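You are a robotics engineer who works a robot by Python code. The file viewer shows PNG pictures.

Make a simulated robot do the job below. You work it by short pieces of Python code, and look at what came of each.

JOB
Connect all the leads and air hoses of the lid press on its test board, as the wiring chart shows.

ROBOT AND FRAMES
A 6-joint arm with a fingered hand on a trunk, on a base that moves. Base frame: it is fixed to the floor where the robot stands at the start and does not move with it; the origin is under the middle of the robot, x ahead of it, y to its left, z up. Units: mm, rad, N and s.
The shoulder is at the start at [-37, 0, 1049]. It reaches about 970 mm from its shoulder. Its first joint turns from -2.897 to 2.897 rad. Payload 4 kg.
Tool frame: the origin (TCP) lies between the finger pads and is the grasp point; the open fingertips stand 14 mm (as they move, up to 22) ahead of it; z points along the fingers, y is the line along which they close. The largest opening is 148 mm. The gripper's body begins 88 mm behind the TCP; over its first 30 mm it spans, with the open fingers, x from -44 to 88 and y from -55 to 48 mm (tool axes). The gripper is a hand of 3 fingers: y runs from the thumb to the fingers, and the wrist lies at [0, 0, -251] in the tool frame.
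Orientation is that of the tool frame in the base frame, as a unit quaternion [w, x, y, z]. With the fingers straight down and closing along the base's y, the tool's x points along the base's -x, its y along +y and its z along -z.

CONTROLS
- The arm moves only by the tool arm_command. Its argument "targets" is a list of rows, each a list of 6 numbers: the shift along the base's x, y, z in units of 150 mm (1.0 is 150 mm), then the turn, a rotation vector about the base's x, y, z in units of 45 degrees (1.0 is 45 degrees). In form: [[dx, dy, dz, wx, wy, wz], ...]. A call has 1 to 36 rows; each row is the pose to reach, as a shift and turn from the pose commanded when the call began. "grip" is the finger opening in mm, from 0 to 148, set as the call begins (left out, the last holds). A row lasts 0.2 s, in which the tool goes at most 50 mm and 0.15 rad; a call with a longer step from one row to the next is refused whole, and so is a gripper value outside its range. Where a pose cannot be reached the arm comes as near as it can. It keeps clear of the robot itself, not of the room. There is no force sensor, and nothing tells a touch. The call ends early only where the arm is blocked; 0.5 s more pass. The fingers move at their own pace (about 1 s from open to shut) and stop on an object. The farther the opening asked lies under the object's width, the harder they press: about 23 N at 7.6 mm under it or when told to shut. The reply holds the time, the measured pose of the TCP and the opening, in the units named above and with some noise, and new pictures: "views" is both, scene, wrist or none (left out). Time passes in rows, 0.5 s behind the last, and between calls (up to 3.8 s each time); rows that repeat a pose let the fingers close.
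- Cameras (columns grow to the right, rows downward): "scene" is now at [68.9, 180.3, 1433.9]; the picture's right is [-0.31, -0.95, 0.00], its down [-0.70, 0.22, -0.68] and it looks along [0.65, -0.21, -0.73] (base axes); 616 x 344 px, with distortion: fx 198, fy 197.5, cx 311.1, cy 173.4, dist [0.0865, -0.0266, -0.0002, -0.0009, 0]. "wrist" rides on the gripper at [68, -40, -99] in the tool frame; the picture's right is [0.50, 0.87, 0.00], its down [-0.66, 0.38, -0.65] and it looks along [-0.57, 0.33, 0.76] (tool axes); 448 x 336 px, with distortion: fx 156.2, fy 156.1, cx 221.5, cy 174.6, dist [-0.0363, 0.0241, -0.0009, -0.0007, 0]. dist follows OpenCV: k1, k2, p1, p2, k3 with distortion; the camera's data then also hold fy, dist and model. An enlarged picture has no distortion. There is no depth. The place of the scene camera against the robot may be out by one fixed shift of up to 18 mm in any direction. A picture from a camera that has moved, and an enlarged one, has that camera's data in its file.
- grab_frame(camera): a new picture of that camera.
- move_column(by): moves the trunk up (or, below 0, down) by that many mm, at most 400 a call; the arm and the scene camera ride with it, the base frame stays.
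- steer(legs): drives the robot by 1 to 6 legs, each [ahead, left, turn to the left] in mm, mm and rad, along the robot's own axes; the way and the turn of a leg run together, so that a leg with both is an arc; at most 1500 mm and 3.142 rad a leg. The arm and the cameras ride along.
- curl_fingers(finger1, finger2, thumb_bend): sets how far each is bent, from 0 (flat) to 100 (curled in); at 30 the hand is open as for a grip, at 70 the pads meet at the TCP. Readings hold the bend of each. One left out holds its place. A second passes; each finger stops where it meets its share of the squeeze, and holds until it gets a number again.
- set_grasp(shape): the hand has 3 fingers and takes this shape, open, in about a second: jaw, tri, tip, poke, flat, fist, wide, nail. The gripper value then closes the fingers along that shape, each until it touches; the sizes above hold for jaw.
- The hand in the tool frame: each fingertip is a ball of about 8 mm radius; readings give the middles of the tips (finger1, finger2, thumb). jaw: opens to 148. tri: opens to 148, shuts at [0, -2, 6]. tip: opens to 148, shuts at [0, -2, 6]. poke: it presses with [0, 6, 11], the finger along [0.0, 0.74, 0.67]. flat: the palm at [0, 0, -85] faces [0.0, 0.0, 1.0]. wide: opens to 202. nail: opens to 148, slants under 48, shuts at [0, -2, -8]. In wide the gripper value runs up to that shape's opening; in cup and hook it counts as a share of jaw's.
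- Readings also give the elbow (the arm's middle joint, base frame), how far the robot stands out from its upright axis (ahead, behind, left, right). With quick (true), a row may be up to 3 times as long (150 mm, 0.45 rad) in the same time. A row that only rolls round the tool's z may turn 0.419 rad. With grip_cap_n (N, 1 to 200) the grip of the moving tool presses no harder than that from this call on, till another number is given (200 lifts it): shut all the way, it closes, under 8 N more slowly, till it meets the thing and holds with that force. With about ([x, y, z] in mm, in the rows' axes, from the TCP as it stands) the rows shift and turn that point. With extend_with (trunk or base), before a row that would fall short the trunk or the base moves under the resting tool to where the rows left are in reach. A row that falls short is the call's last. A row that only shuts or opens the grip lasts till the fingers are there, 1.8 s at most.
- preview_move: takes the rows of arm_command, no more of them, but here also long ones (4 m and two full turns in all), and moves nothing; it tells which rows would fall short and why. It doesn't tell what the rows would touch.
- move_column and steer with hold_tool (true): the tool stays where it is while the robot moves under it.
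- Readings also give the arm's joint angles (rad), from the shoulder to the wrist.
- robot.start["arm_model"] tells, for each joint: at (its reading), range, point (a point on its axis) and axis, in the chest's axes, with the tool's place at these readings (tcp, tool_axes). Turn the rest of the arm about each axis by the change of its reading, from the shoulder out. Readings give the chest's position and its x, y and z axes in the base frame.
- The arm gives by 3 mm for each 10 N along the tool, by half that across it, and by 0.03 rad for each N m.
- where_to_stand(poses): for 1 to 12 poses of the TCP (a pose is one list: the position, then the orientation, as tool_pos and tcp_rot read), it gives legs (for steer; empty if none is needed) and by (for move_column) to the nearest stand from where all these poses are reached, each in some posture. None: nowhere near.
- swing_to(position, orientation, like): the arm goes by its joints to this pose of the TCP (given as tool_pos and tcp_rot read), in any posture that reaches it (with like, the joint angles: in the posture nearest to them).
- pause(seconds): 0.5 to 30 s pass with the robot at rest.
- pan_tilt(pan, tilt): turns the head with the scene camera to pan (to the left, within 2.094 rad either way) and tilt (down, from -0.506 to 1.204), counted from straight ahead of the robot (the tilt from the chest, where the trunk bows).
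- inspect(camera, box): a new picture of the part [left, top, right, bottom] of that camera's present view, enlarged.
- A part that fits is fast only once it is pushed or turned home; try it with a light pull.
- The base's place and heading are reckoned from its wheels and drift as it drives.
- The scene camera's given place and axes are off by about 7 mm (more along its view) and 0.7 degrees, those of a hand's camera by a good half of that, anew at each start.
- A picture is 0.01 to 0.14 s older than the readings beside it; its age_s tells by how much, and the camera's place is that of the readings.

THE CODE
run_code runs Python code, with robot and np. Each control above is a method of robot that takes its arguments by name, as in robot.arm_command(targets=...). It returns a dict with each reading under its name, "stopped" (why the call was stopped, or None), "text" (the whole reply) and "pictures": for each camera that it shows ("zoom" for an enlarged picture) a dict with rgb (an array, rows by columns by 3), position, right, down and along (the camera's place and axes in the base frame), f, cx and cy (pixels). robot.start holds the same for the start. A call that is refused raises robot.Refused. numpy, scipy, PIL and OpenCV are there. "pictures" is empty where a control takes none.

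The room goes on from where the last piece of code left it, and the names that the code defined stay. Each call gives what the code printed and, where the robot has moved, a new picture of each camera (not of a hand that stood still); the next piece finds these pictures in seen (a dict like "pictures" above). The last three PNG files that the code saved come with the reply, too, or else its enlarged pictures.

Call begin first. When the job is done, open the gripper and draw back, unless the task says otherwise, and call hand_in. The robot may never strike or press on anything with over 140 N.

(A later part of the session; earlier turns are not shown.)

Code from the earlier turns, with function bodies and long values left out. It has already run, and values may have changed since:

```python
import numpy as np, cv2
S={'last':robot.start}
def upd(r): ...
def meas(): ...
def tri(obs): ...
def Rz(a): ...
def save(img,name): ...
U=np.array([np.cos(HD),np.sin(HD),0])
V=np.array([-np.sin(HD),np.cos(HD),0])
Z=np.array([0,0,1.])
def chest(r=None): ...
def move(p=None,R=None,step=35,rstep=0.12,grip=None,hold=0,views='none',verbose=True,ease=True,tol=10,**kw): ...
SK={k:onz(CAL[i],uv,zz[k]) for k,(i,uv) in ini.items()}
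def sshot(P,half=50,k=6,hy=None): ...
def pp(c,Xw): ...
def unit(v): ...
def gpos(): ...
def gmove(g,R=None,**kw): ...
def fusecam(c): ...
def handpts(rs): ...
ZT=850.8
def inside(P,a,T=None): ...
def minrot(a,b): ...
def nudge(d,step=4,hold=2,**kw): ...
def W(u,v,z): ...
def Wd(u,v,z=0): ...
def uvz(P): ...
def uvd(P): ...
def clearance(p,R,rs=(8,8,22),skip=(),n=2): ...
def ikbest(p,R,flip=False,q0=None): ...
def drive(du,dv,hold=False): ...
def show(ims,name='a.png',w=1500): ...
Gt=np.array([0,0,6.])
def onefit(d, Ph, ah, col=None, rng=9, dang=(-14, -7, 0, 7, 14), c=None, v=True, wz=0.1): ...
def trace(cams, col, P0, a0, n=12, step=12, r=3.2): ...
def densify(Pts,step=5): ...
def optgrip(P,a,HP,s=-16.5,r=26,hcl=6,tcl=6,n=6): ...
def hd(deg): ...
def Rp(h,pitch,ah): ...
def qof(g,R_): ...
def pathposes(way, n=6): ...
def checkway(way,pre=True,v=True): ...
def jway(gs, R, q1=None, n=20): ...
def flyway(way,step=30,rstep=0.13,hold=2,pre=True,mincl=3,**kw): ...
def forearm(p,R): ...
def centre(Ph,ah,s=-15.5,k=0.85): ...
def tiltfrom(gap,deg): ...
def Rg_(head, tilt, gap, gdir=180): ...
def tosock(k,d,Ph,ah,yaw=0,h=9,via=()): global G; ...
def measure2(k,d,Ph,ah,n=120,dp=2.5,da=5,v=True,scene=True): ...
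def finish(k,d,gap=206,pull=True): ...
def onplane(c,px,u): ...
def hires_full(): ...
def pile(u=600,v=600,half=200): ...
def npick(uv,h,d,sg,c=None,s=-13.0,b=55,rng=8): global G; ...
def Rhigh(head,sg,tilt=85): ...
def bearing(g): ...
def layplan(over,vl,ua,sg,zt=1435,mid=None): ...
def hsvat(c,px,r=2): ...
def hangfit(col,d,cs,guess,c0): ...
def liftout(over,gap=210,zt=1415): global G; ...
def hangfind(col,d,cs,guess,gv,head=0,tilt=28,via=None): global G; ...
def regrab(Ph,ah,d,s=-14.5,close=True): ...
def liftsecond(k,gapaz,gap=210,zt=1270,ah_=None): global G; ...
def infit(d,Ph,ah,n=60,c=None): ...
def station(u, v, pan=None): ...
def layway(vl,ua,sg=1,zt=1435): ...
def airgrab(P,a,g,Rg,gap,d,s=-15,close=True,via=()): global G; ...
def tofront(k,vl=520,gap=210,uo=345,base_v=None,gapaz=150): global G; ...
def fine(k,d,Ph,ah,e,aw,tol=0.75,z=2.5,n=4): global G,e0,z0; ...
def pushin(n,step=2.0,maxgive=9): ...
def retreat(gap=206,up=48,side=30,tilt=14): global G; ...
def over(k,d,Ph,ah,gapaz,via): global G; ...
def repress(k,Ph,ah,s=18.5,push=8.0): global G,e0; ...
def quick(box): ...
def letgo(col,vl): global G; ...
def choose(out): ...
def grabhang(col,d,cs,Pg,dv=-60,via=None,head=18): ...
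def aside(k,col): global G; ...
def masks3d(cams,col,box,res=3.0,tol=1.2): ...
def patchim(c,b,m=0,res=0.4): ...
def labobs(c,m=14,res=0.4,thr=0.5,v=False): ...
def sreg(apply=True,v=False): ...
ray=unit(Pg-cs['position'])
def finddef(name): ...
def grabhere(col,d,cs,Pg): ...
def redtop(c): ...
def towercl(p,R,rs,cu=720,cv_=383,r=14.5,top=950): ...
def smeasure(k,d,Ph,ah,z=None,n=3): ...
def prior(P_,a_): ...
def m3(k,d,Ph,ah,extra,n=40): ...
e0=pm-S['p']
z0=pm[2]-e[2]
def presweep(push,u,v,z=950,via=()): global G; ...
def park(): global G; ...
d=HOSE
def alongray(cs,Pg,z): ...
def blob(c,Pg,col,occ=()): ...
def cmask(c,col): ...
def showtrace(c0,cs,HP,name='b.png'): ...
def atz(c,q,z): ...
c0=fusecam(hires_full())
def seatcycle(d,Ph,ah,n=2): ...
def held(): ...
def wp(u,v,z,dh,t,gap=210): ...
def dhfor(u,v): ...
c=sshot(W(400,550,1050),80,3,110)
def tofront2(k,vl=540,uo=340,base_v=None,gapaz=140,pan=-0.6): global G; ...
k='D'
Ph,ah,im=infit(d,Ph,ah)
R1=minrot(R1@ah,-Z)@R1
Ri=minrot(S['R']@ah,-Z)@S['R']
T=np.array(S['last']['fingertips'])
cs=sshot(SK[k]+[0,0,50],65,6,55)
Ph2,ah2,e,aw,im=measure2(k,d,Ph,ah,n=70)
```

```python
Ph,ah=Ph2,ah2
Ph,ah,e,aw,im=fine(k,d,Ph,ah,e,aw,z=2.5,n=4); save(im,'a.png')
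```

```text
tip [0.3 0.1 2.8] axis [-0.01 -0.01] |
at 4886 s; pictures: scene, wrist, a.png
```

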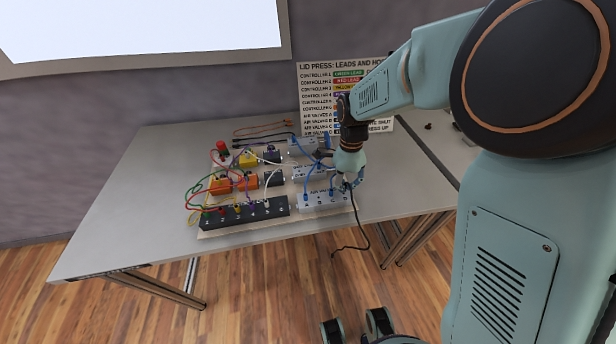

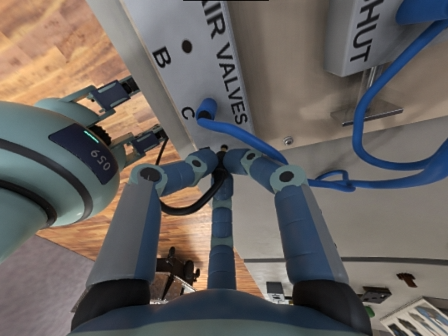

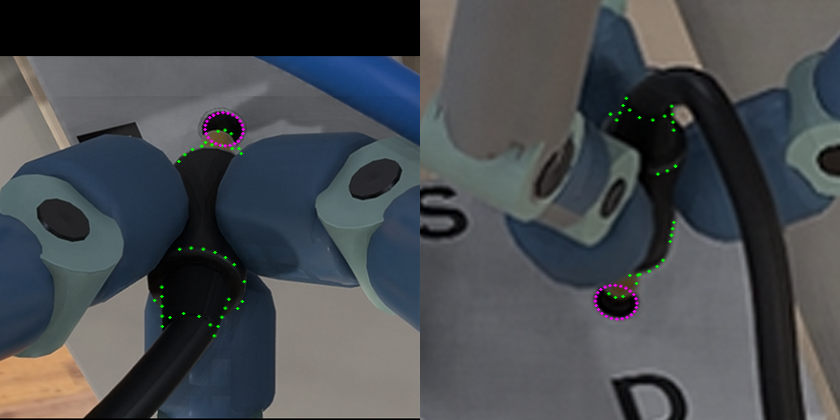

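```python
ok=pushin(15,2.0,9)
c=sshot(SK[k]+[0,0,18],42,6,26); save(c['rgb'],'a.png')
```

```text
!! large error [ 1.71 -0.63 10.09] [-0. -0. -0.]
Traceback (most recent call last):
  File "code579", line 1, in <module>
    ok=pushin(15,2.0,9)
  File "code467", line 15, in pushin
    r=nudge([0,0,-step],hold=1); gv=meas()[0]-S['p']-e0; dp=z0-meas()[0][2]; out.append('%.1f/%.1f'%(dp,gv[2]))
  File "code80", line 3, in nudge
    def nudge(d,step=4,hold=2,**kw): return move(S['p']+np.array(d,float),step=step,hold=hold,verbose=False,**kw)
                                            ~~~~^^^^^^^^^^^^^^^^^^^^^^^^^^^^^^^^^^^^^^^^^^^^^^^^^^^^^^^^^^^^^^^^^
  File "code12", line 35, in move
    print('!! large error',err,rerr); raise Stop()
                                      ^^^^^^^^^^^^
Stop
at 4902 s; pictures: scene, wrist
```

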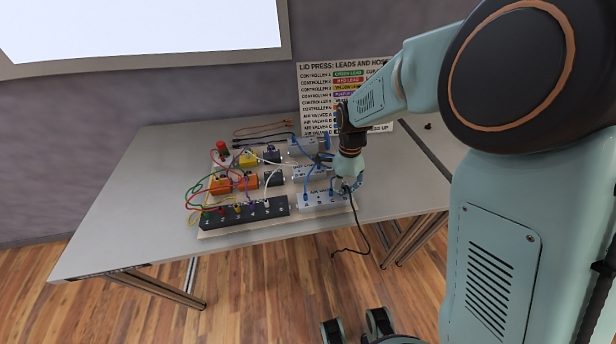

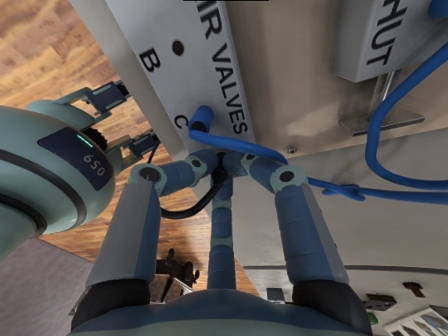

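```python
pm=meas()[0]; print('depth',z0-pm[2],'give',pm-S['p']-e0,S['last']['fingertips'])
c=sshot(SK[k]+[0,0,18],42,6,26); save(c['rgb'],'a.png')
```

```text
depth 14.80183597484995 give [ 1.63  0.73 10.37] [[9.2, 5.5, 3.6], [-9.6, 5.9, 3.3], [0.1, -12.5, 4.4]]
at 4902 s; pictures: a.png
```

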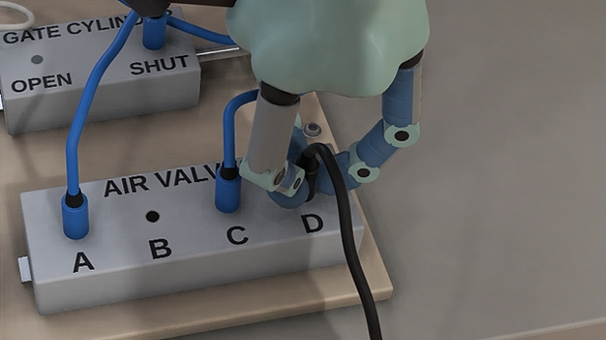

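```python
repress(k,Ph,ah,s=18.5,push=6)
im=finish(k,d,gap=210); save(im,'a.png')
c=sshot(W(430,0,900),80,4,80); save(c['rgb'],'b.png')
```

```text
repress [[10.1, 6.7, 6.0], [-11.2, 6.2, 5.8], [-0.6, -10.9, 5.9]] 0.3/1.7 1.1/2.9 1.4/4.6 3.2/4.8
relaxed 1.9 pulled 2.4 pressed -0.3 [[9.4, 6.6, 5.4], [-11.5, 6.7, 5.3], [0.2, -10.6, 5.5]]
way margin 0.60 j2min 0.12 (-0.4, 'PD', 'f1') q [-0.03  0.12  0.    1.93 -0.01  0.91  0.89] | 
way margin 0.73 j2min 0.12 (48.8, 'PC', 'f3') q [-0.04  0.12  0.    1.74 -0.01  1.1   0.9 ] | 
seat D shoulder over top 0.3 [(72, 59)] ['B', 'open', array([ 0.3, -0.6,  0.1])]
at 4928 s; pictures: scene, wrist, a.png, b.png
```

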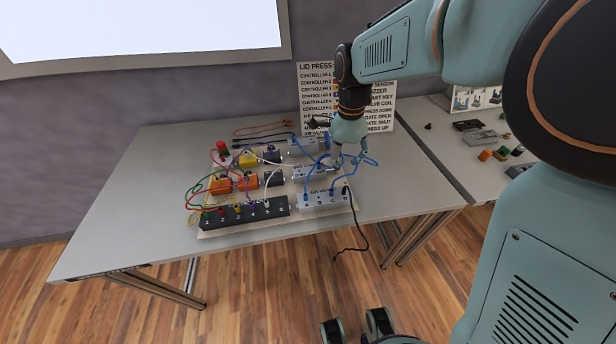

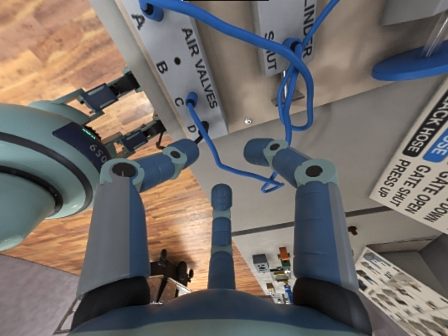

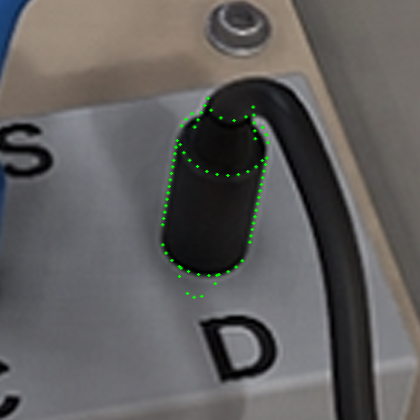

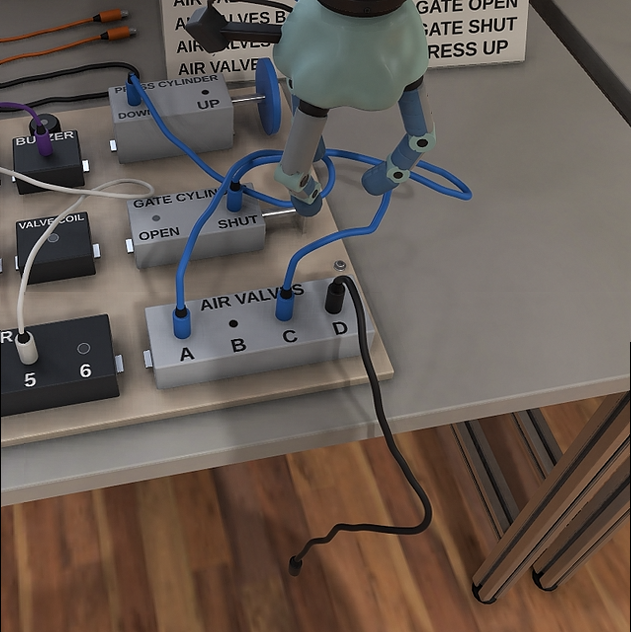

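```python
G=Gt.copy(); nudge([0,0,100],step=30,hold=0)
station(-35,280,-0.6)
BLOBR=170
cs,Pg=aside(k,'black'); save(cs['rgb'],'b.png'); BLOBR=55
print(uvz(alongray(cs,Pg,480)))
```

```text
sreg 10 [-3.43  8.21] rot 1.4 res [0.4 0.3 0.4 0.3 0.2 0.2 0.2 0.2 0.5 0.7]
chest [ -33.13  278.89 1058.5 ]
way margin 0.64 j2min 0.01 (145.5, 'PD', 'f3') q [1.1  0.19 0.   1.69 0.31 0.89 1.67] | every row is in reach 
sreg 10 [-0.01 -0.05] rot 0.0 res [0.3 0.3 0.4 0.3 0.1 0.3 0.3 0.1 0.5 0.7]
(array([287.51, 429.62]), np.float64(6.79424843861137)) [355.     9.11 538.5 ]
[373.44 -18.43 480.  ]
at 4940 s; pictures: scene, wrist, b.png
```

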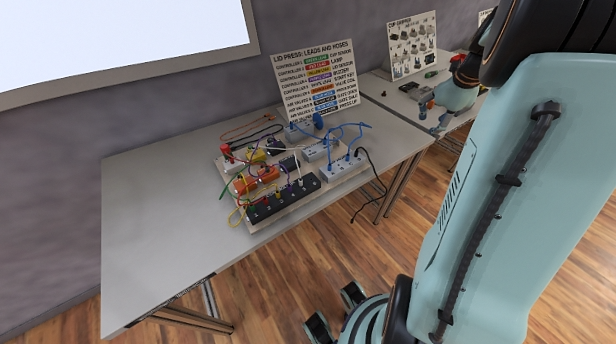

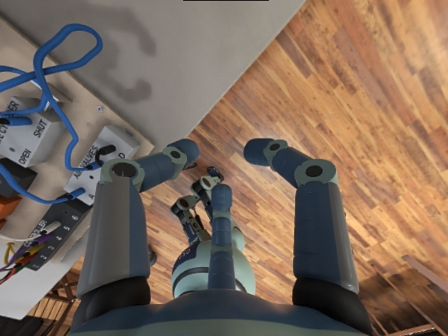

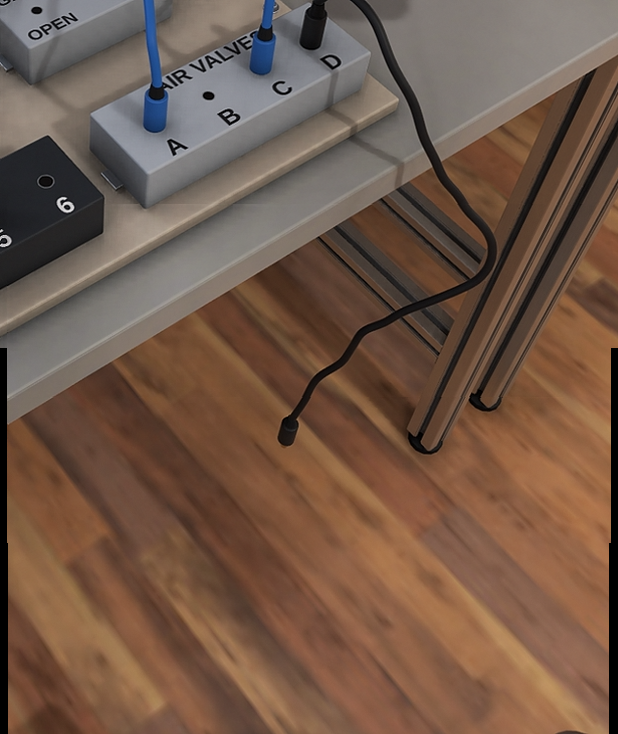

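```python
M,e_=tri([(c,(295,566)),(cs,(288,432))]); print(uvz(M),e_)
HPs=trace([c,cs],'black',M+[0,0,20],unit(Wd(-0.2,-0.2,1)),n=24,step=16,r=3.2); showtrace(c,cs,HPs)
```

```text
[362.35  -0.38 516.35] [2.15, 2.15]
[357.   5. 551.] 6.4 | [353.  10. 565.] 5.9 | [351.  10. 581.] 5.9 | [347.  12. 597.] 5.8 | [344.  14. 612.] 5.0 | [339.  19. 626.] 2.8 | [336.  19. 642.] -0.2 | [336.   9. 654.] 1.9 | [338.  -5. 663.] 2.0 | [338. -16. 675.] 4.6 | [335. -17. 690.] 4.5 | [330. -11. 704.] 4.2 | [325.  -8. 719.] 4.6 | [319.  -3. 733.] 4.6 | [313.   2. 747.] 4.2 | [307.   6. 762.] 4.3 | [303.  15. 774.] 4.9 | [298.  18. 789.] 5.0 | [293.  24. 803.] 4.2 | [288.  33. 815.] 4.4 | [283.  37. 830.] 4.1 | [277.  41. 844.] 3.9 | [271.  46. 858.] 4.5 | [265.  50. 872.] 3.9 |
at 4940 s; pictures: b.png
```

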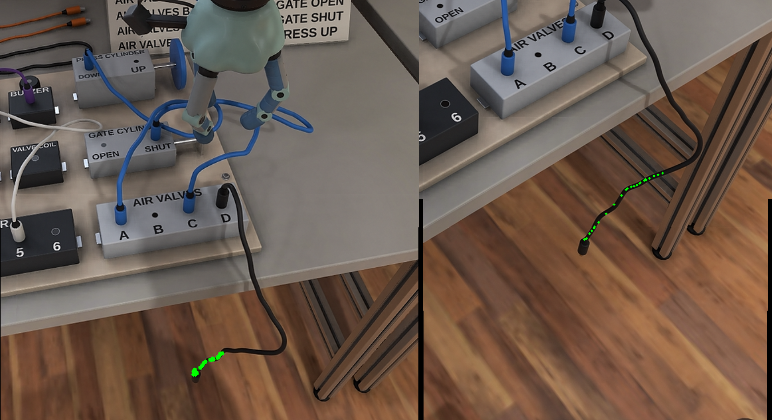

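```python
from scipy.sparse.csgraph import dijkstra
from scipy import sparse
def curve2d(c,q0,q1,col='black'):
    m=cmask(c,col); D=cv2.distanceTransform(m,cv2.DIST_L2,5); cost=1/(0.05+D)**2; H,W_=m.shape; idx=np.arange(H*W_).reshape(H,W_); I=[];J=[];Wt=[]
    for dy,dx in [(0,1),(1,0),(1,1),(1,-1)]:
        a_=idx[:H-dy,max(0,-dx):W_-max(0,dx)]; b_=idx[dy:,max(0,dx):W_-max(0,-dx)]; I.append(a_.ravel()); J.append(b_.ravel()); Wt.append((cost.ravel()[a_.ravel()]+cost.ravel()[b_.ravel()])*np.hypot(dx,dy))
    Gm=sparse.csr_matrix((np.concatenate(Wt),(np.concatenate(I),np.concatenate(J))),shape=(H*W_,H*W_))
    s_=idx[int(q0[1]),int(q0[0])]; t_=idx[int(q1[1]),int(q1[0])]; _,pr=dijkstra(Gm,directed=False,indices=s_,return_predecessors=True); path=[t_]
    while path[-1]!=s_: path.append(pr[path[-1]])
    Pp=np.array([(p%W_,p//W_) for p in path[::-1]],float); from scipy.ndimage import gaussian_filter1d
    return gaussian_filter1d(Pp,2,axis=0,mode='nearest')
def curve3d(c1,A,c2,B,n=70):
    A=A[np.linspace(0,len(A)-1,n).astype(int)]; B=B[np.linspace(0,len(B)-1,n*2).astype(int)]
    r1=[ray(c1,q) for q in A]; r2=[ray(c2,q) for q in B]; o1,o2=r1[0][0],r2[0][0]; D1=np.array([r[1] for r in r1]); D2=np.array([r[1] for r in r2])
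    N=np.cross(D1[:,None],D2[None]); C=np.abs(N@(o2-o1))/np.linalg.norm(N,axis=2); acc=np.full(C.shape,1e9); acc[0,0]=C[0,0]; bk=np.zeros(C.shape,int)
    for i in range(1,n):
        for j in range(2*n):
            js=np.arange(max(0,j-8),j+1); v=acc[i-1,js]+0.15*(j-js-2)**2; t=v.argmin(); acc[i,j]=v[t]+C[i,j]; bk[i,j]=js[t]
    j=2*n-1; out=[]
    for i in range(n-1,-1,-1): out.append(tri([(c1,A[i]),(c2,B[j])])[0]); j=bk[i,j]
    return np.array(out[::-1])
A=curve2d(c,(297,558),(352,281)); B_=curve2d(cs,(292,418),(358,3)); HPs=curve3d(c,A,cs,B_)
print([uvz(x).round(0).astype(int).tolist() for x in HPs[::3]]); showtrace(c,cs,HPs[::2])
```

```text
[[364, -2, 538], [347, -4, 631], [336, -11, 676], [343, -28, 673], [347, -48, 655], [336, -57, 677], [323, -64, 704], [313, -73, 721], [294, -67, 786], [302, -72, 797], [312, -67, 808], [322, -59, 822], [331, -52, 836], [339, -45, 851], [346, -41, 864], [354, -36, 878], [362, -35, 892], [370, -33, 902], [379, -30, 911], [388, -29, 920], [397, -28, 930], [405, -28, 939], [419, -30, 940], [424, -29, 944]]
at 4940 s; pictures: b.png
```

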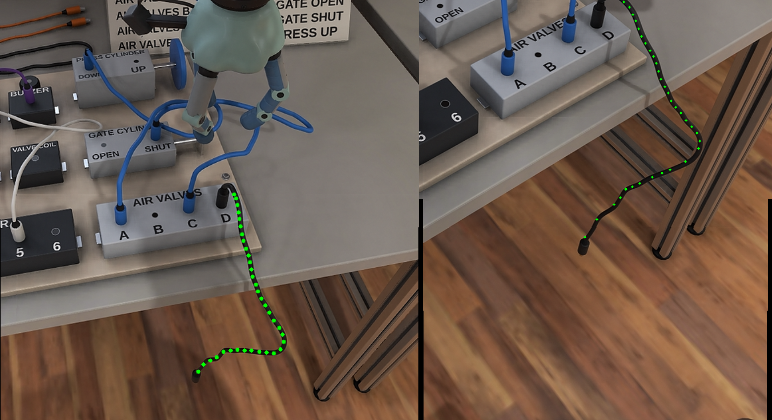

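```python
G=Gt.copy(); gmove(W(340,-100,1080),step=30,hold=0,verbose=False)
station(-85,320,-0.6)
cs=sshot(W(340,-20,660),45,6,55); save(cs['rgb'],'c.png')
Rv=Rg_(-40,25,206,0); move(grip=37,hold=0,verbose=False,grip_cap_n=200)
way=jway([W(330,60,1080)],Rg_(-35,12,206,-20),n=14)
flyway(way,step=35,hold=0,verbose=False)
flyway(jway([W(285,90,950),W(270,95,760),W(318,52,590)],Rv),step=30,hold=3,verbose=False)
c0=fusecam(hires_full()); save(c0['rgb'],'a.png'); print(pp(c0,M))
```

```text
sreg 11 [-0.13  0.67] rot 0.6 res [0.3 0.2 0.3 0.2 0.2 0.1 0.2 0.2 0.4 0.6 0.7]
chest [ -83.54  317.08 1059.7 ]
way margin 0.71 j2min -0.05 (162.1, 'PC', 'f2') q [ 0.67 -0.05  0.    1.85  0.14  0.99 -1.78] | every row is in reach 
Traceback (most recent call last):
  File "code585", line 7, in <module>
    flyway(jway([W(285,90,950),W(270,95,760),W(318,52,590)],Rv),step=30,hold=3,verbose=False)
    ~~~~~~^^^^^^^^^^^^^^^^^^^^^^^^^^^^^^^^^^^^^^^^^^^^^^^^^^^^^^^^^^^^^^^^^^^^^^^^^^^^^^^^^^^
  File "code397", line 2, in flyway
    ps,cl,txt=checkway(way,pre); assert cl[0]>=mincl,('clearance',cl); assert 'would fall short' not in txt,txt
              ~~~~~~~~^^^^^^^^^
AssertionError: ('path fails', array([305.  ,  62.41, 631.12]), array([0.63, 0.96, 0.  , 2.26, 2.87, 0.79, 1.02]), np.float64(6.458826503705697e-16), np.float64(-0.010821919650374934))
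at 4953 s; pictures: scene, wrist, c.png
```

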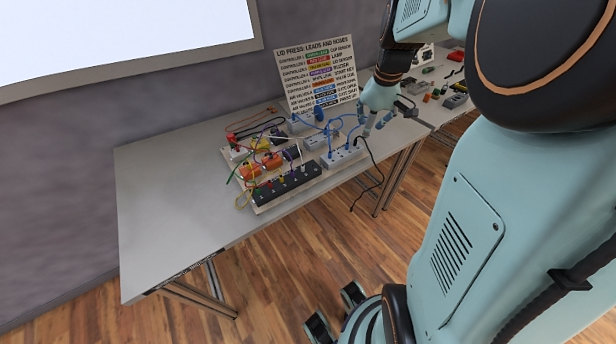

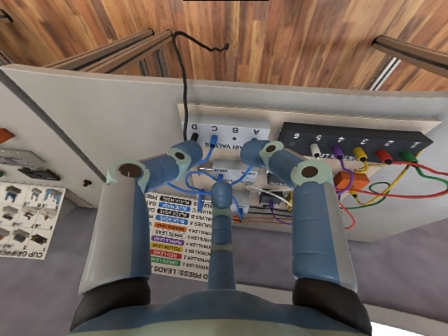

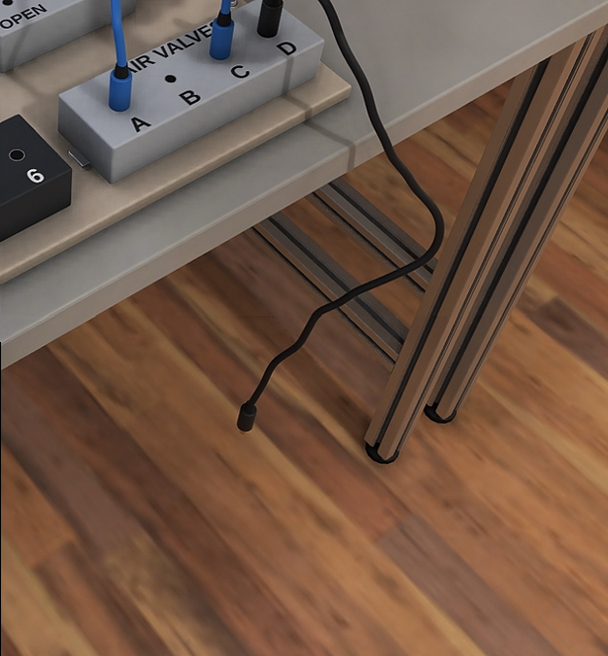

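```python
gmove(W(360,60,1080),step=30,hold=0,verbose=False)
for i in range(3):
    dv=50-uvz(chest()[0])[1]
    if abs(dv)>15: drive(0,dv,hold=True)
upd(robot.pan_tilt(pan=-0.2,tilt=0.85)); sreg()
cs=sshot(W(340,-20,660),45,6,55); save(cs['rgb'],'c.png')
Rv=Rg_(-48,25,206,0)
way=jway([W(300,80,950),W(280,95,760),W(322,54,590)],Rv); ps,cl,txt=checkway(way)
```

```text
None ['robot x, y, heading: [0.4, 43.8, -0.223]']
chest [ -84.07   48.32 1059.  ] tool [ 355.65   57.34 1086.2 ]
sreg 11 [ 0.64 -5.37] rot 2.0 res [0.4 0.2 0.4 0.2 0.3 0.3 0.2 0.5 0.6 0.8 0.7]
way margin 0.18 j2min -0.17 (18.4, 'table', 'f2') q [-0.23  0.99  0.    2.21 -2.36  0.61  1.44] | every row is in reach
at 4962 s; pictures: scene, wrist, c.png
```

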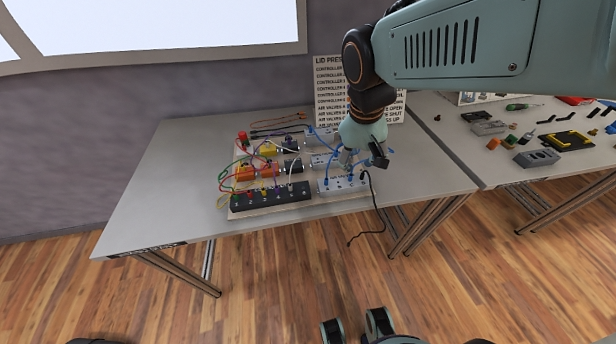

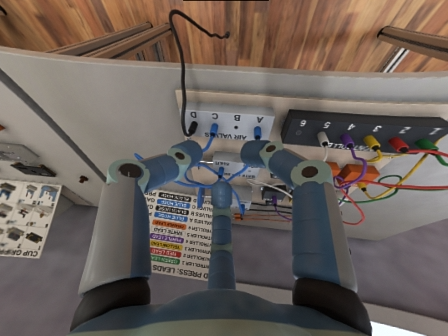

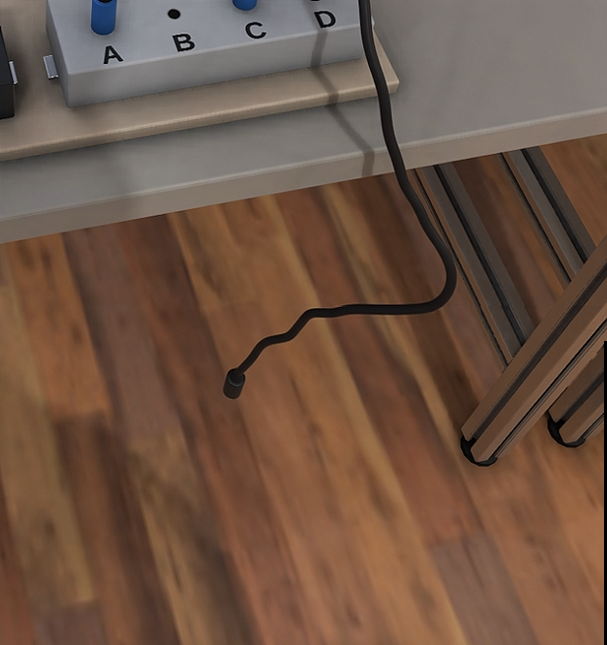

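```python
flyway(way,step=30,hold=3,verbose=False,pre=False)
c0=fusecam(hires_full()); save(c0['rgb'],'c.png')
P,a,HP,im=hangfit('black',d,cs,W(362,0,516),c0); save(im,'a.png'); showtrace(c0,cs,HP)
```

```text
way margin 0.18 j2min -0.17 (18.4, 'table', 'f2') q [-0.23  0.99  0.    2.21 -2.36  0.61  1.44] | 
rough [361.24   8.3  525.75] [1.07, 1.07] [7.6, 7.1]
blobs [7.6, 7.0] [362.94   7.45 521.13] [1.38, 1.38]
air [356.36  11.83 519.53] [-0.02  0.01 -1.  ] pitch 89 [0.93, 0.93] [(60, 42), (69, 40)]
[358.   3. 567.] 1.4 | [365.  -8. 564.] 2.6 | [374. -16. 556.] 3.0 | [376. -30. 554.] -0.1 | [379. -43. 551.] 3.5 | [387. -54. 557.] 3.0 | [391. -67. 555.] 0.9 | [392. -78. 546.] 3.1 | [396. -82. 533.] 4.0 | [399. -92. 525.] 4.1 | [ 403. -102.  516.] 4.0 | [ 406. -113.  507.] 4.1 | [ 409. -123.  498.] 4.2 | [ 411. -133.  489.] 3.9 | [ 411. -144.  480.] 4.2 | [ 413. -155.  471.] 4.3 |
at 4967 s; pictures: scene, wrist, c.png, a.png, b.png
```

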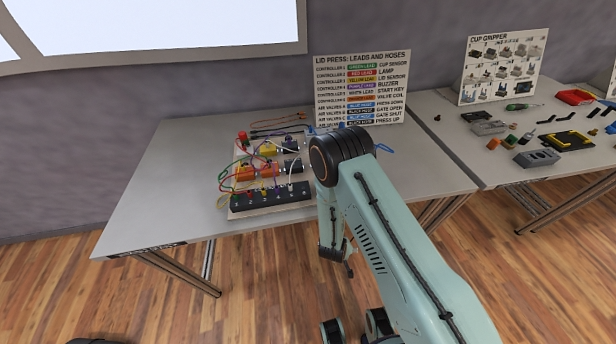

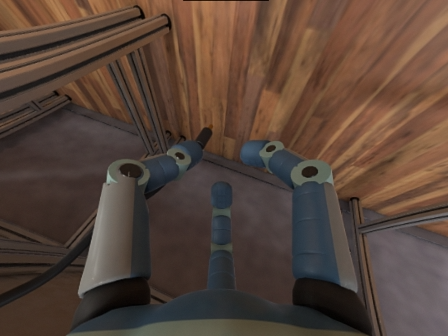

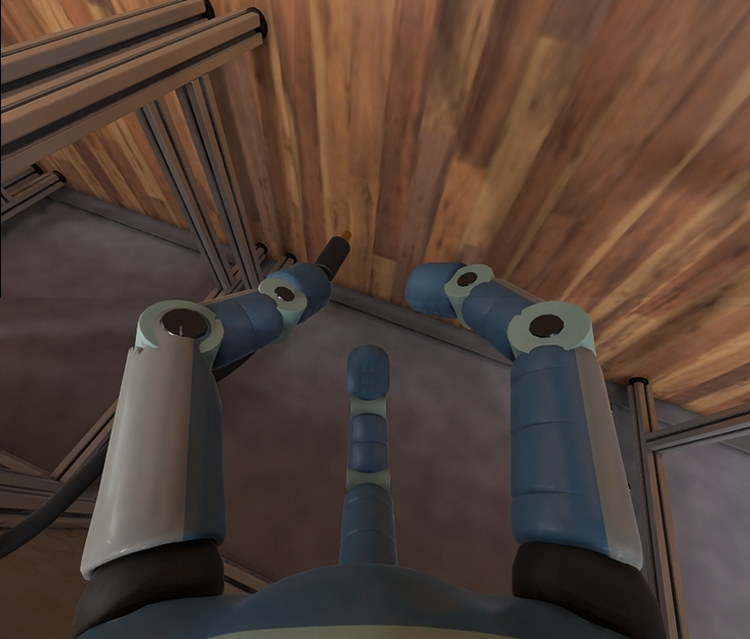

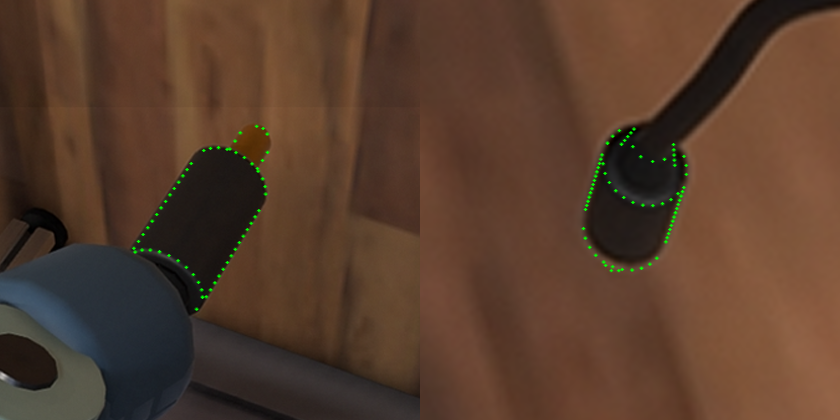

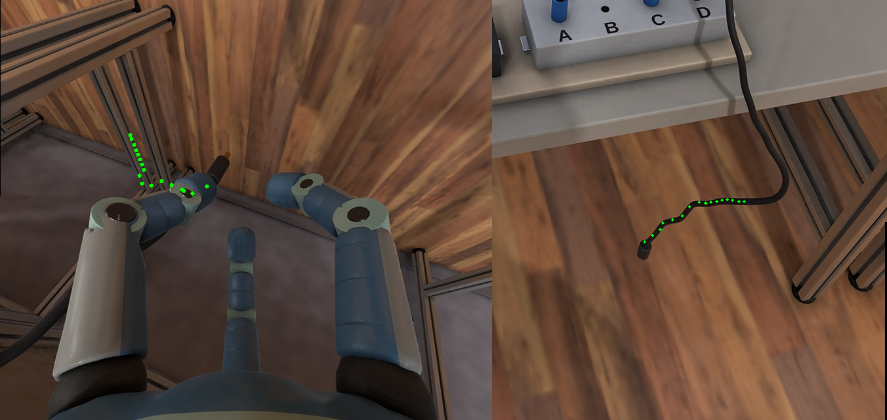

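```python
Bc=curve2d(cs,(238,374),(366,3))
for q in [(235,367),(100,468),(50,512),(3,546)]:
    res=[tri([(c0,q),(cs,b)]) for b in Bc[::3]]; er=np.array([r_[1][0] for r_ in res]); loc=[i for i in range(1,len(er)-1) if er[i]<=er[i-1] and er[i]<=er[i+1] and er[i]<3]
    print(q,[(uvz(res[i][0]).round(0).tolist(),round(er[i],1)) for i in loc])
o=c0['rgb'].copy()
for q in pp(c0,HPs): cv2.circle(o,(int(q[0]),int(q[1])),3,(0,255,0),-1)
save(o,'a.png')
```

```text
(235, 367) [([348.0, 4.0, 622.0], np.float64(0.4))]
(100, 468) [([335.0, -8.0, 675.0], np.float64(0.2)), ([523.0, -133.0, 692.0], np.float64(0.3))]
(50, 512) [([334.0, -11.0, 690.0], np.float64(0.2)), ([484.0, -116.0, 722.0], np.float64(0.0))]
(3, 546) [([332.0, -14.0, 700.0], np.float64(0.0)), ([454.0, -105.0, 738.0], np.float64(0.0))]
at 4967 s; pictures: a.png
```

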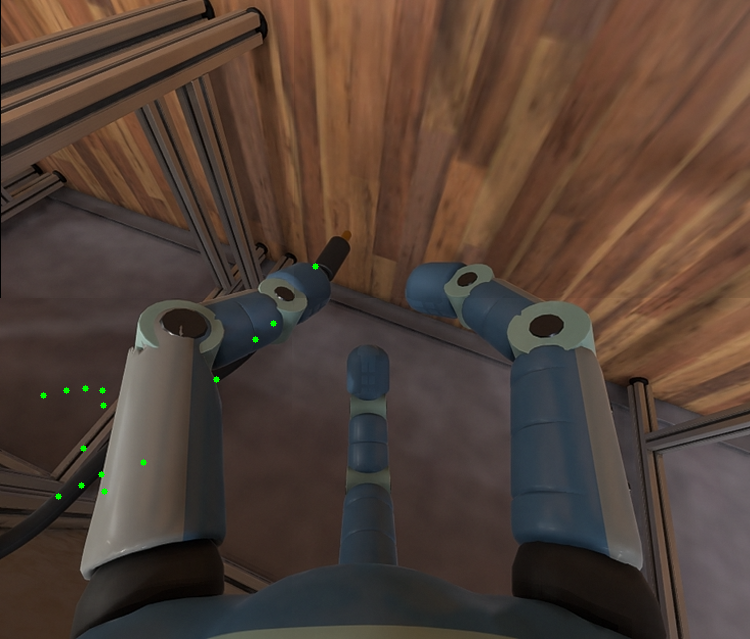

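```python
HP=np.array([P-36*a]+[W(*p) for p in [(353,8,590),(348,4,622),(335,-8,675),(332,-14,700),(315,-45,750),(294,-62,786),(322,-55,822),(346,-38,864)]])
g,out=optgrip(P,a,HP,s=-16,hcl=13,tcl=10,n=30)
for x in out:
    if abs(x[5]%360-210)<25: print('  ',x[:6],uvd(x[-1][:,2]).round(2),ikbest(g-x[-1]@Gt,x[-1])[0].round(2))
```

```text
(30, np.int64(40), -75, 13.9, (49.0, 'table', 'wrist'), -130) [ 0.36 -0.31 -0.88] [-0.1   1.16  0.    2.07 -2.55  0.71  1.33]
   (33, np.int64(40), -75, 14.8, (60.1, 'table', 'wrist'), -130) [ 0.4  -0.34 -0.85] [-0.12  1.18  0.    2.07 -2.53  0.78  1.32]
   (36, np.int64(40), -75, 14.5, (71.5, 'table', 'wrist'), -131) [ 0.43 -0.37 -0.82] [-0.14  1.2   0.    2.07 -2.5   0.85  1.31]
at 4967 s; pictures: none, as the robot has not moved
```

```python
def scangrip(P,a,HP,s=-16,r=26,tcl=10,ts=(14,18,22,26,30,33),azs=range(-90,91,10),gaps=(195,210,225)):
    g=P+s*a; H=handpts((r,r,r)); C=np.array([h[0] for h in H]); Rr=np.array([h[1] for h in H]); HD_=densify(HP); out=[]
    for t in ts:
        best=None
        for az in azs:
            z=unit(np.cos(np.radians(t))*a+np.sin(np.radians(t))*unit(hd(az)-a*(hd(az)@a))); y=unit(U-z*(z@U)); R0_=np.array([np.cross(y,z),y,z]).T
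            Q=(HD_-(g-R0_@Gt))@R0_; j=np.argmin(np.abs(Q[:,2]+90)); g0=np.degrees(np.arctan2(Q[j,1],Q[j,0]))
            for gp in gaps:
                R_=R0_@Rz(np.radians(g0-gp)); p=g-R_@Gt; Q=(HD_-p)@R_; dd=(np.linalg.norm(Q[:,None]-C[None],axis=2)-Rr[None]); h_=dd.min()-3; who=H[np.unravel_index(dd.argmin(),dd.shape)[1]][2]
                cl=clearance(p,R_,(r,r,r),n=1)[0]
                if cl[0]<tcl or forearm(p,R_)[1]<tcl: continue
                if best is not None and h_-abs(gp-210)*0.05<=best[3]-abs(best[5]-210)*0.05: continue
                q,e,m=ikbest(p,R_)
                if e<2e-3 and m>0.12: best=(t,az,who,round(float(h_),1),cl,gp,q.round(2),R_)
        if best: print(best[:7]); out.append(best)
    return g,out
g,out=scangrip(P,a,HP,azs=range(-120,31,10))
```

```text
(22, 20, 'body', -20.6, (34.3, 'table', 'wrist'), 210, array([0.21, 1.12, 0.  , 2.06, 2.68, 0.56, 1.12]))
(26, 20, 'body', -11.6, (51.3, 'table', 'wrist'), 210, array([0.23, 1.14, 0.  , 2.08, 2.68, 0.67, 1.05]))
(30, -40, 'f2', 14.2, (49.0, 'table', 'wrist'), 225, array([-0.1 ,  1.16,  0.  ,  2.07, -2.55,  0.71,  1.41]))
(33, -30, 'f2', 14.1, (71.9, 'table', 'wrist'), 225, array([-0.07,  1.19,  0.  ,  2.11, -2.72,  0.85,  1.35]))
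at 4967 s; pictures: none, as the robot has not moved
```

```python
def airgrab2(P,a,g,Rg,gap,d,s=-16,via=(),back=45):
    global G
    G=Gt.copy(); gd=Rg@np.array([np.cos(np.radians(gap)),np.sin(np.radians(gap)),0])
    flyway(jway(list(via)+[g-gd*back],Rg,n=8),step=25,mincl=2,hold=1,verbose=False); e=meas()[0]-S['p']; gmove(g-e,step=8,hold=4,verbose=False)
    pm,Rm=meas(); Ph,ah=Rm.T@(P-pm),Rm.T@a; last=99; ok=False
    for i in range(4):
        Ph,ah,im=onefit(d,Ph,ah,rng=8,dang=(-7,0,7)); off=Ph+s*ah-Gt; lat=off-(off@ah)*ah; n_=np.linalg.norm(off)
        if np.linalg.norm(lat)<2.8 and abs(off@ah)<1.5: ok=True; break
        if n_>last*0.8 or i==3: print('not converging'); break
        last=n_; Ph=centre(Ph,ah,s)
    return Ph,ah,im,ok
def closeup(d,Ph,ah,s=-16,n=2):
    move(grip=5,hold=12,verbose=False,grip_cap_n=3); r=move(grip=5,hold=6,verbose=False,grip_cap_n=200); print(r['fingertips'])
    a0=unit(ah+[0,0,0.9]); Ph,ah,im=infit(d,Gt-s*a0,a0,n=40); ims=[im]; held()
    for i in range(n):
        if ah[2]>np.sin(np.radians(82)): break
        Ph,ah,im=seatcycle(d,Ph,ah,1); ims.append(im)
    print(inside(Ph,ah)); return Ph,ah,ims
x=out[2]
Ph,ah,im,ok=airgrab2(P,a,g,x[-1],x[5],d); ims=[im]; print(ok)
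if ok: Ph,ah,i2=closeup(d,Ph,ah,n=3); ims+=i2
show(ims)
```

```text
way margin 0.36 j2min 1.00 (44.9, 'table', 'wrist') q [-0.2   1.22  0.    2.05 -2.49  0.74  1.46] | every row is in reach 
one [ 9.6  8.3 14.1] [0.37 0.32 0.87] th 60 at tips: s -9.3 [6.1 5.3] [(69, 65)] sc 6.7
one [ 5.8  4.2 19.5] [0.38 0.32 0.87] th 61 at tips: s -15.5 [-0.1 -0.7] [(78, 71)] sc 7.4
True
[[11.4, 8.0, 4.8], [-11.7, 7.3, 5.5], [0.7, -11.5, 4.8]]
in hand [ 1.   2.  16.3] [0.15 0.15 0.98] th 78 s [ -8.8 -11.7 -13.3] [(33, 23)] [3.3, 2.5, 2.4, 1.8] [[11.4, 8.0, 4.8], [-11.7, 7.3, 5.5], [0.7, -11.5, 4.8]]
in hand [ 0.1  4.8 19.8] [0.21 0.15 0.97] th 75 s [-11.  -16.  -16.5] [(36, 32)] [4.6, 4.5, 4.5, 4.0] [[11.6, 7.2, 5.6], [-11.3, 6.7, 5.4], [0.1, -11.4, 5.3]]
in hand [ 0.1  3.8 19.4] [0.15 0.13 0.98] th 79 s [-11.8 -16.  -15.8] [(40, 35)] [4.6, 4.5, 3.8, 2.9] [[11.2, 6.0, 5.3], [-10.7, 6.3, 4.4], [0.2, -11.5, 5.2]]
in hand [ 0.6  3.4 18.1] [0.13 0.14 0.98] th 79 s [-11.3 -14.1 -14.4] [(43, 38)] [4.6, 4.0, 3.0, 2.9] [[11.0, 5.9, 4.9], [-11.2, 6.2, 4.9], [0.0, -11.4, 5.7]]
[4.5  7.86 5.95]
at 4986 s; pictures: scene, wrist, a.png
```

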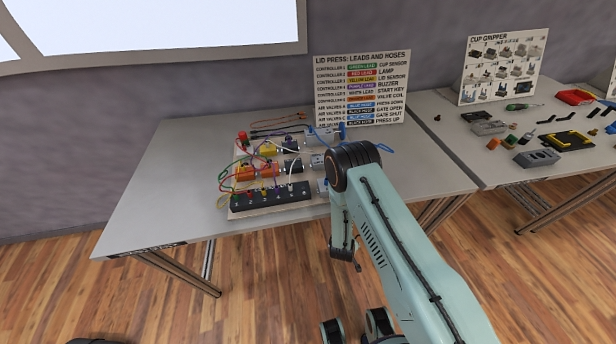

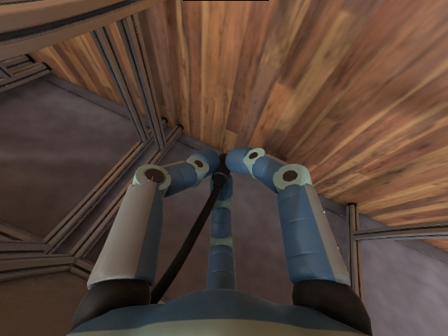

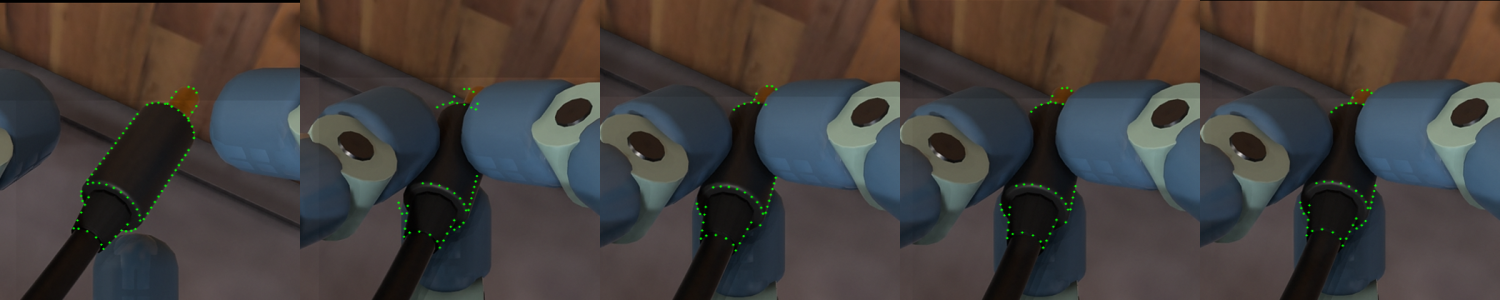

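```python
Ph,ah,im=seatcycle(d,Ph,ah,2); ims=[im]
G=Gt.copy(); R_=S['R']
flyway([(W(320,45,580),R_),(W(295,75,720),R_)],step=24,hold=0,verbose=False); held()
flyway(jway([W(285,80,880),W(330,60,1060)],Rg_(-15,15,210,-65)),step=26,hold=1,verbose=False); held()
Ph,ah,im=infit(d,Ph,ah,n=20); ims.append(im); show(ims)
c=sshot(W(350,-20,930),80,4,75); save(c['rgb'],'b.png')
```

```text
in hand [-0.7  3.9 20.9] [0.16 0.09 0.98] th 79 s [-13.5 -16.8 -16.8] [(39, 33)] [4.6, 3.6, 2.8, 2.7] [[10.9, 6.2, 5.0], [-10.7, 6.9, 5.1], [0.3, -11.6, 5.1]]
way margin 0.05 j2min 0.61 (41.8, 'table', 'f2') q [-0.35  0.61  0.    2.51 -2.23  0.63  1.32] | every row is in reach 
way margin 0.04 j2min -0.29 (25.3, 'table', 'f2') q [-0.08 -0.29  0.    2.15 -0.13  0.86 -0.55] | every row is in reach 
in hand [-0.4  3.4 19.7] [0.1  0.1  0.99] th 82 s [-13.1 -15.2 -15.9] [(42, 35)] [4.8, 4.7, 3.9, 2.7] [[10.9, 6.2, 5.0], [-10.7, 6.9, 5.1], [0.3, -11.6, 5.1]]
at 4998 s; pictures: scene, wrist, a.png, b.png
```

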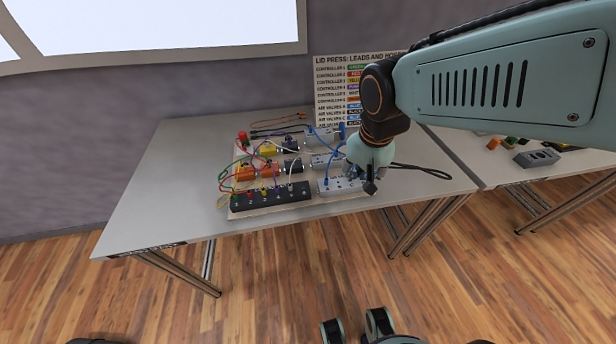

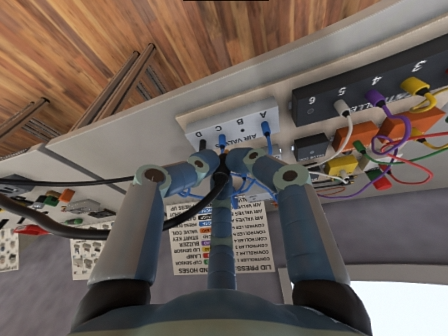

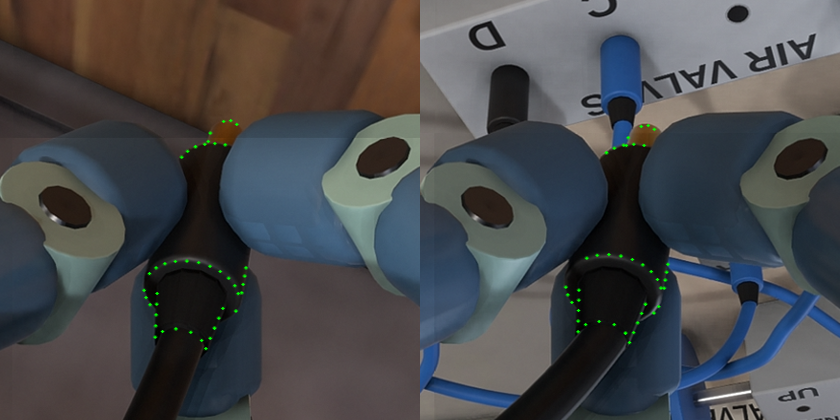

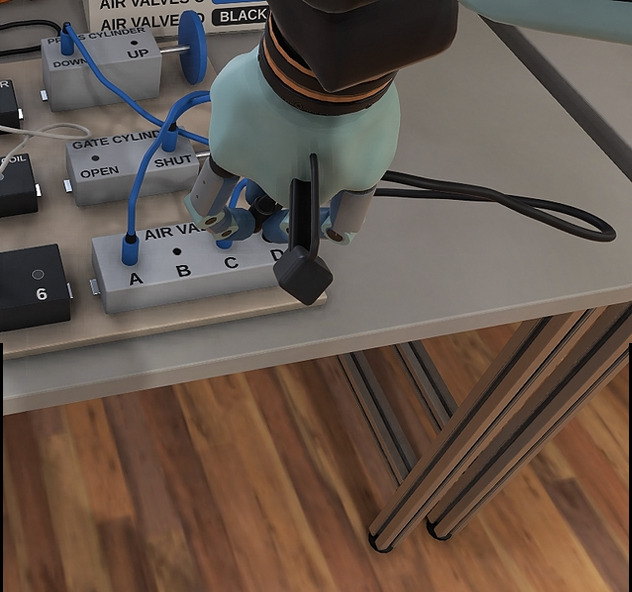

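```python
k='up'; G=Gt.copy()
g=W(520,30,1200); flyway(jway([W(400,50,1140),g],Rg_(0,25,210,215)),step=26,hold=1,verbose=False); held()
drive(142,0,hold=True); sreg(); held()
Ph,ah,im=infit(d,Ph,ah); save(im,'a.png')
T=np.array(S['last']['fingertips'])
for ga in range(150,241,15):
    R1=Rg_(0,0,210,ga); Ri=minrot(R1@ah,-Z)@R1
    az=[int(np.degrees(np.arctan2(*uvd(Ri@t)[1::-1]))) for t in T]
    print(ga,az,clearance(SK[k]-Ri@Ph,Ri,np.hypot(T[:,0],T[:,1]),n=3),np.round(ikbest(SK[k]+[0,0,70]-Ri@Ph,Ri)[1:],2))
cs=sshot(SK[k]+[0,0,20],75,5,55); save(cs['rgb'],'b.png')
```

```text
way margin 0.43 j2min -0.28 (151.6, 'PC', 'f2') q [0.07 0.05 0.   1.39 0.04 1.09 0.36] | every row is in reach 
None ['robot x, y, heading: [145.6, 9.3, -0.225]']
chest [  64.67   54.79 1057.7 ] tool [ 525.63   29.55 1202.5 ]
sreg 10 [1.75 0.45] rot -0.4 res [0.5 0.4 0.4 0.2 0.2 0.2 0.1 0.4 0.5 0.7]
in hand [-0.1  4.  20.9] [0.11 0.13 0.99] th 80 s [-14.2 -16.3 -17.6] [(40, 30)] [5.2, 5.2, 5.1, 4.7] [[10.9, 6.2, 5.0], [-10.7, 6.9, 5.1], [0.3, -11.6, 5.1]]
150 [-27, -150, 90] [(-25.3, 'chart', 'wrist'), (4.9, 'press', 'f1'), (26.7, 'disc', 'f1')] [0.  0.5]
165 [-12, -135, 105] [(-32.7, 'chart', 'wrist'), (4.9, 'press', 'f1'), (24.7, 'disc', 'f2')] [0.   0.45]
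180 [2, -120, 120] [(-37.5, 'chart', 'wrist'), (4.9, 'press', 'f1'), (21.4, 'disc', 'f2')] [0.   0.42]
195 [17, -105, 135] [(-39.5, 'chart', 'wrist'), (4.9, 'press', 'f1'), (19.9, 'disc', 'f2')] [0.  0.4]
210 [32, -90, 150] [(-38.5, 'chart', 'wrist'), (4.9, 'press', 'f1'), (20.0, 'disc', 'f2')] [0.   0.41]
225 [47, -75, 165] [(-34.6, 'chart', 'wrist'), (4.9, 'press', 'f1'), (21.9, 'disc', 'f2')] [0.   0.44]
240 [62, -60, -179] [(-26.8, 'chart', 'wrist'), (4.9, 'press', 'f1'), (21.4, 'Pdown', 'f1')] [0.   0.48]
at 5017 s; pictures: scene, wrist, a.png, b.png
```

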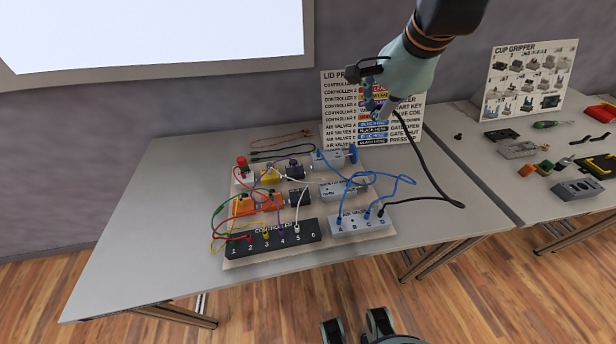

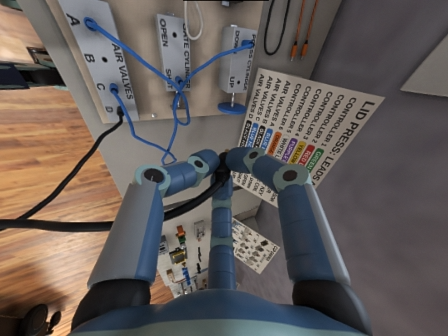

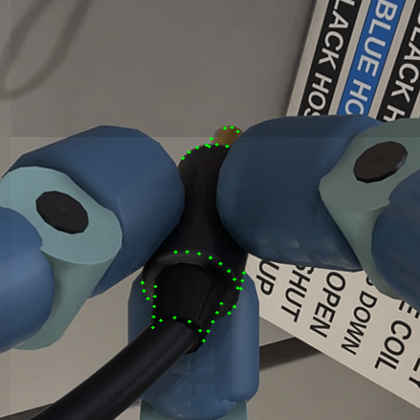

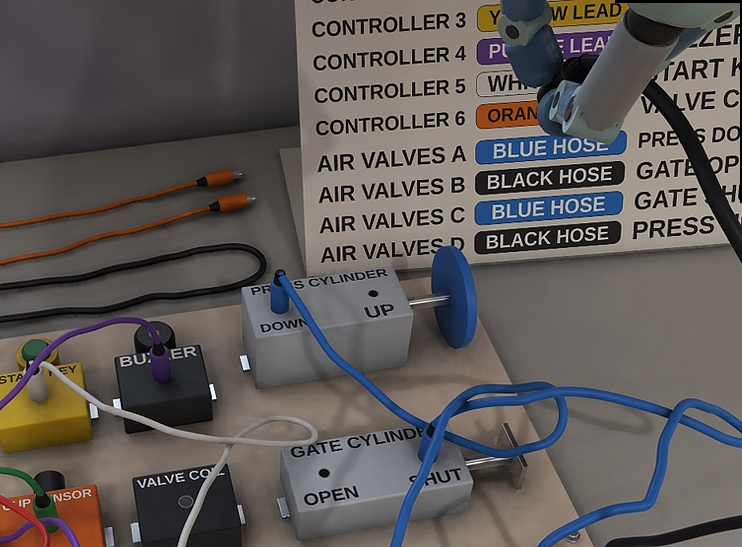

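```python
cwf=fusecam(hires_full()); csf=sshot(W(820,-20,1020),60,5,70)
save(cwf['rgb'],'a.png'); save(csf['rgb'],'b.png')
```

```text
at 5025 s; pictures: a.png, b.png
```

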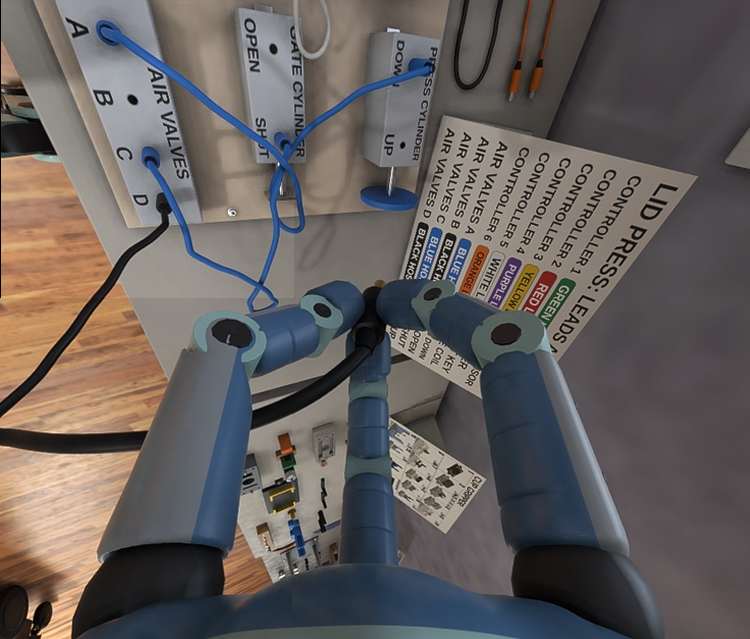

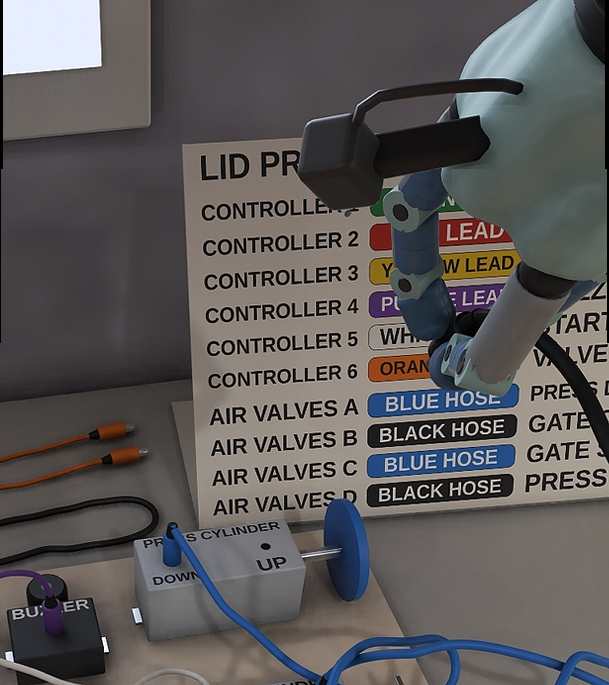

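```python
pts=[]
for qa,qb in [((698,176),(183,144)),((449,131),(218,509)),((636,181),(207,212)),((570,288),(385,205)),((424,232),(372,497))]:
    M_,e_=tri([(cwf,qa),(csf,qb)]); print(uvz(M_).round(1),e_); pts.append(uvz(M_))
print(uvz(atz(cwf,(444,115),ZT+3)),uvz(atz(cwf,(401,280),ZT+3)),uvz(atz(csf,(600,500),ZT+3)),uvz(atz(csf,(400,513),ZT+3)))
```

```text
[ 957.    47.8 1111.7] [0.51, 0.51]
[790.4  50.2 885.6] [0.8, 0.8]
[ 941.7   30.4 1064.3] [0.16, 0.16]
[ 788.7  -47.4 1133.8] [2.68, 2.68]
[792.6 -92.4 873.4] [5.41, 5.41]
[799.96  63.72 853.8 ] [ 776.87 -201.14  853.8 ] [ 767.48 -292.52  853.8 ] [ 787.89 -114.15  853.8 ]
at 5025 s; pictures: none, as the robot has not moved
```

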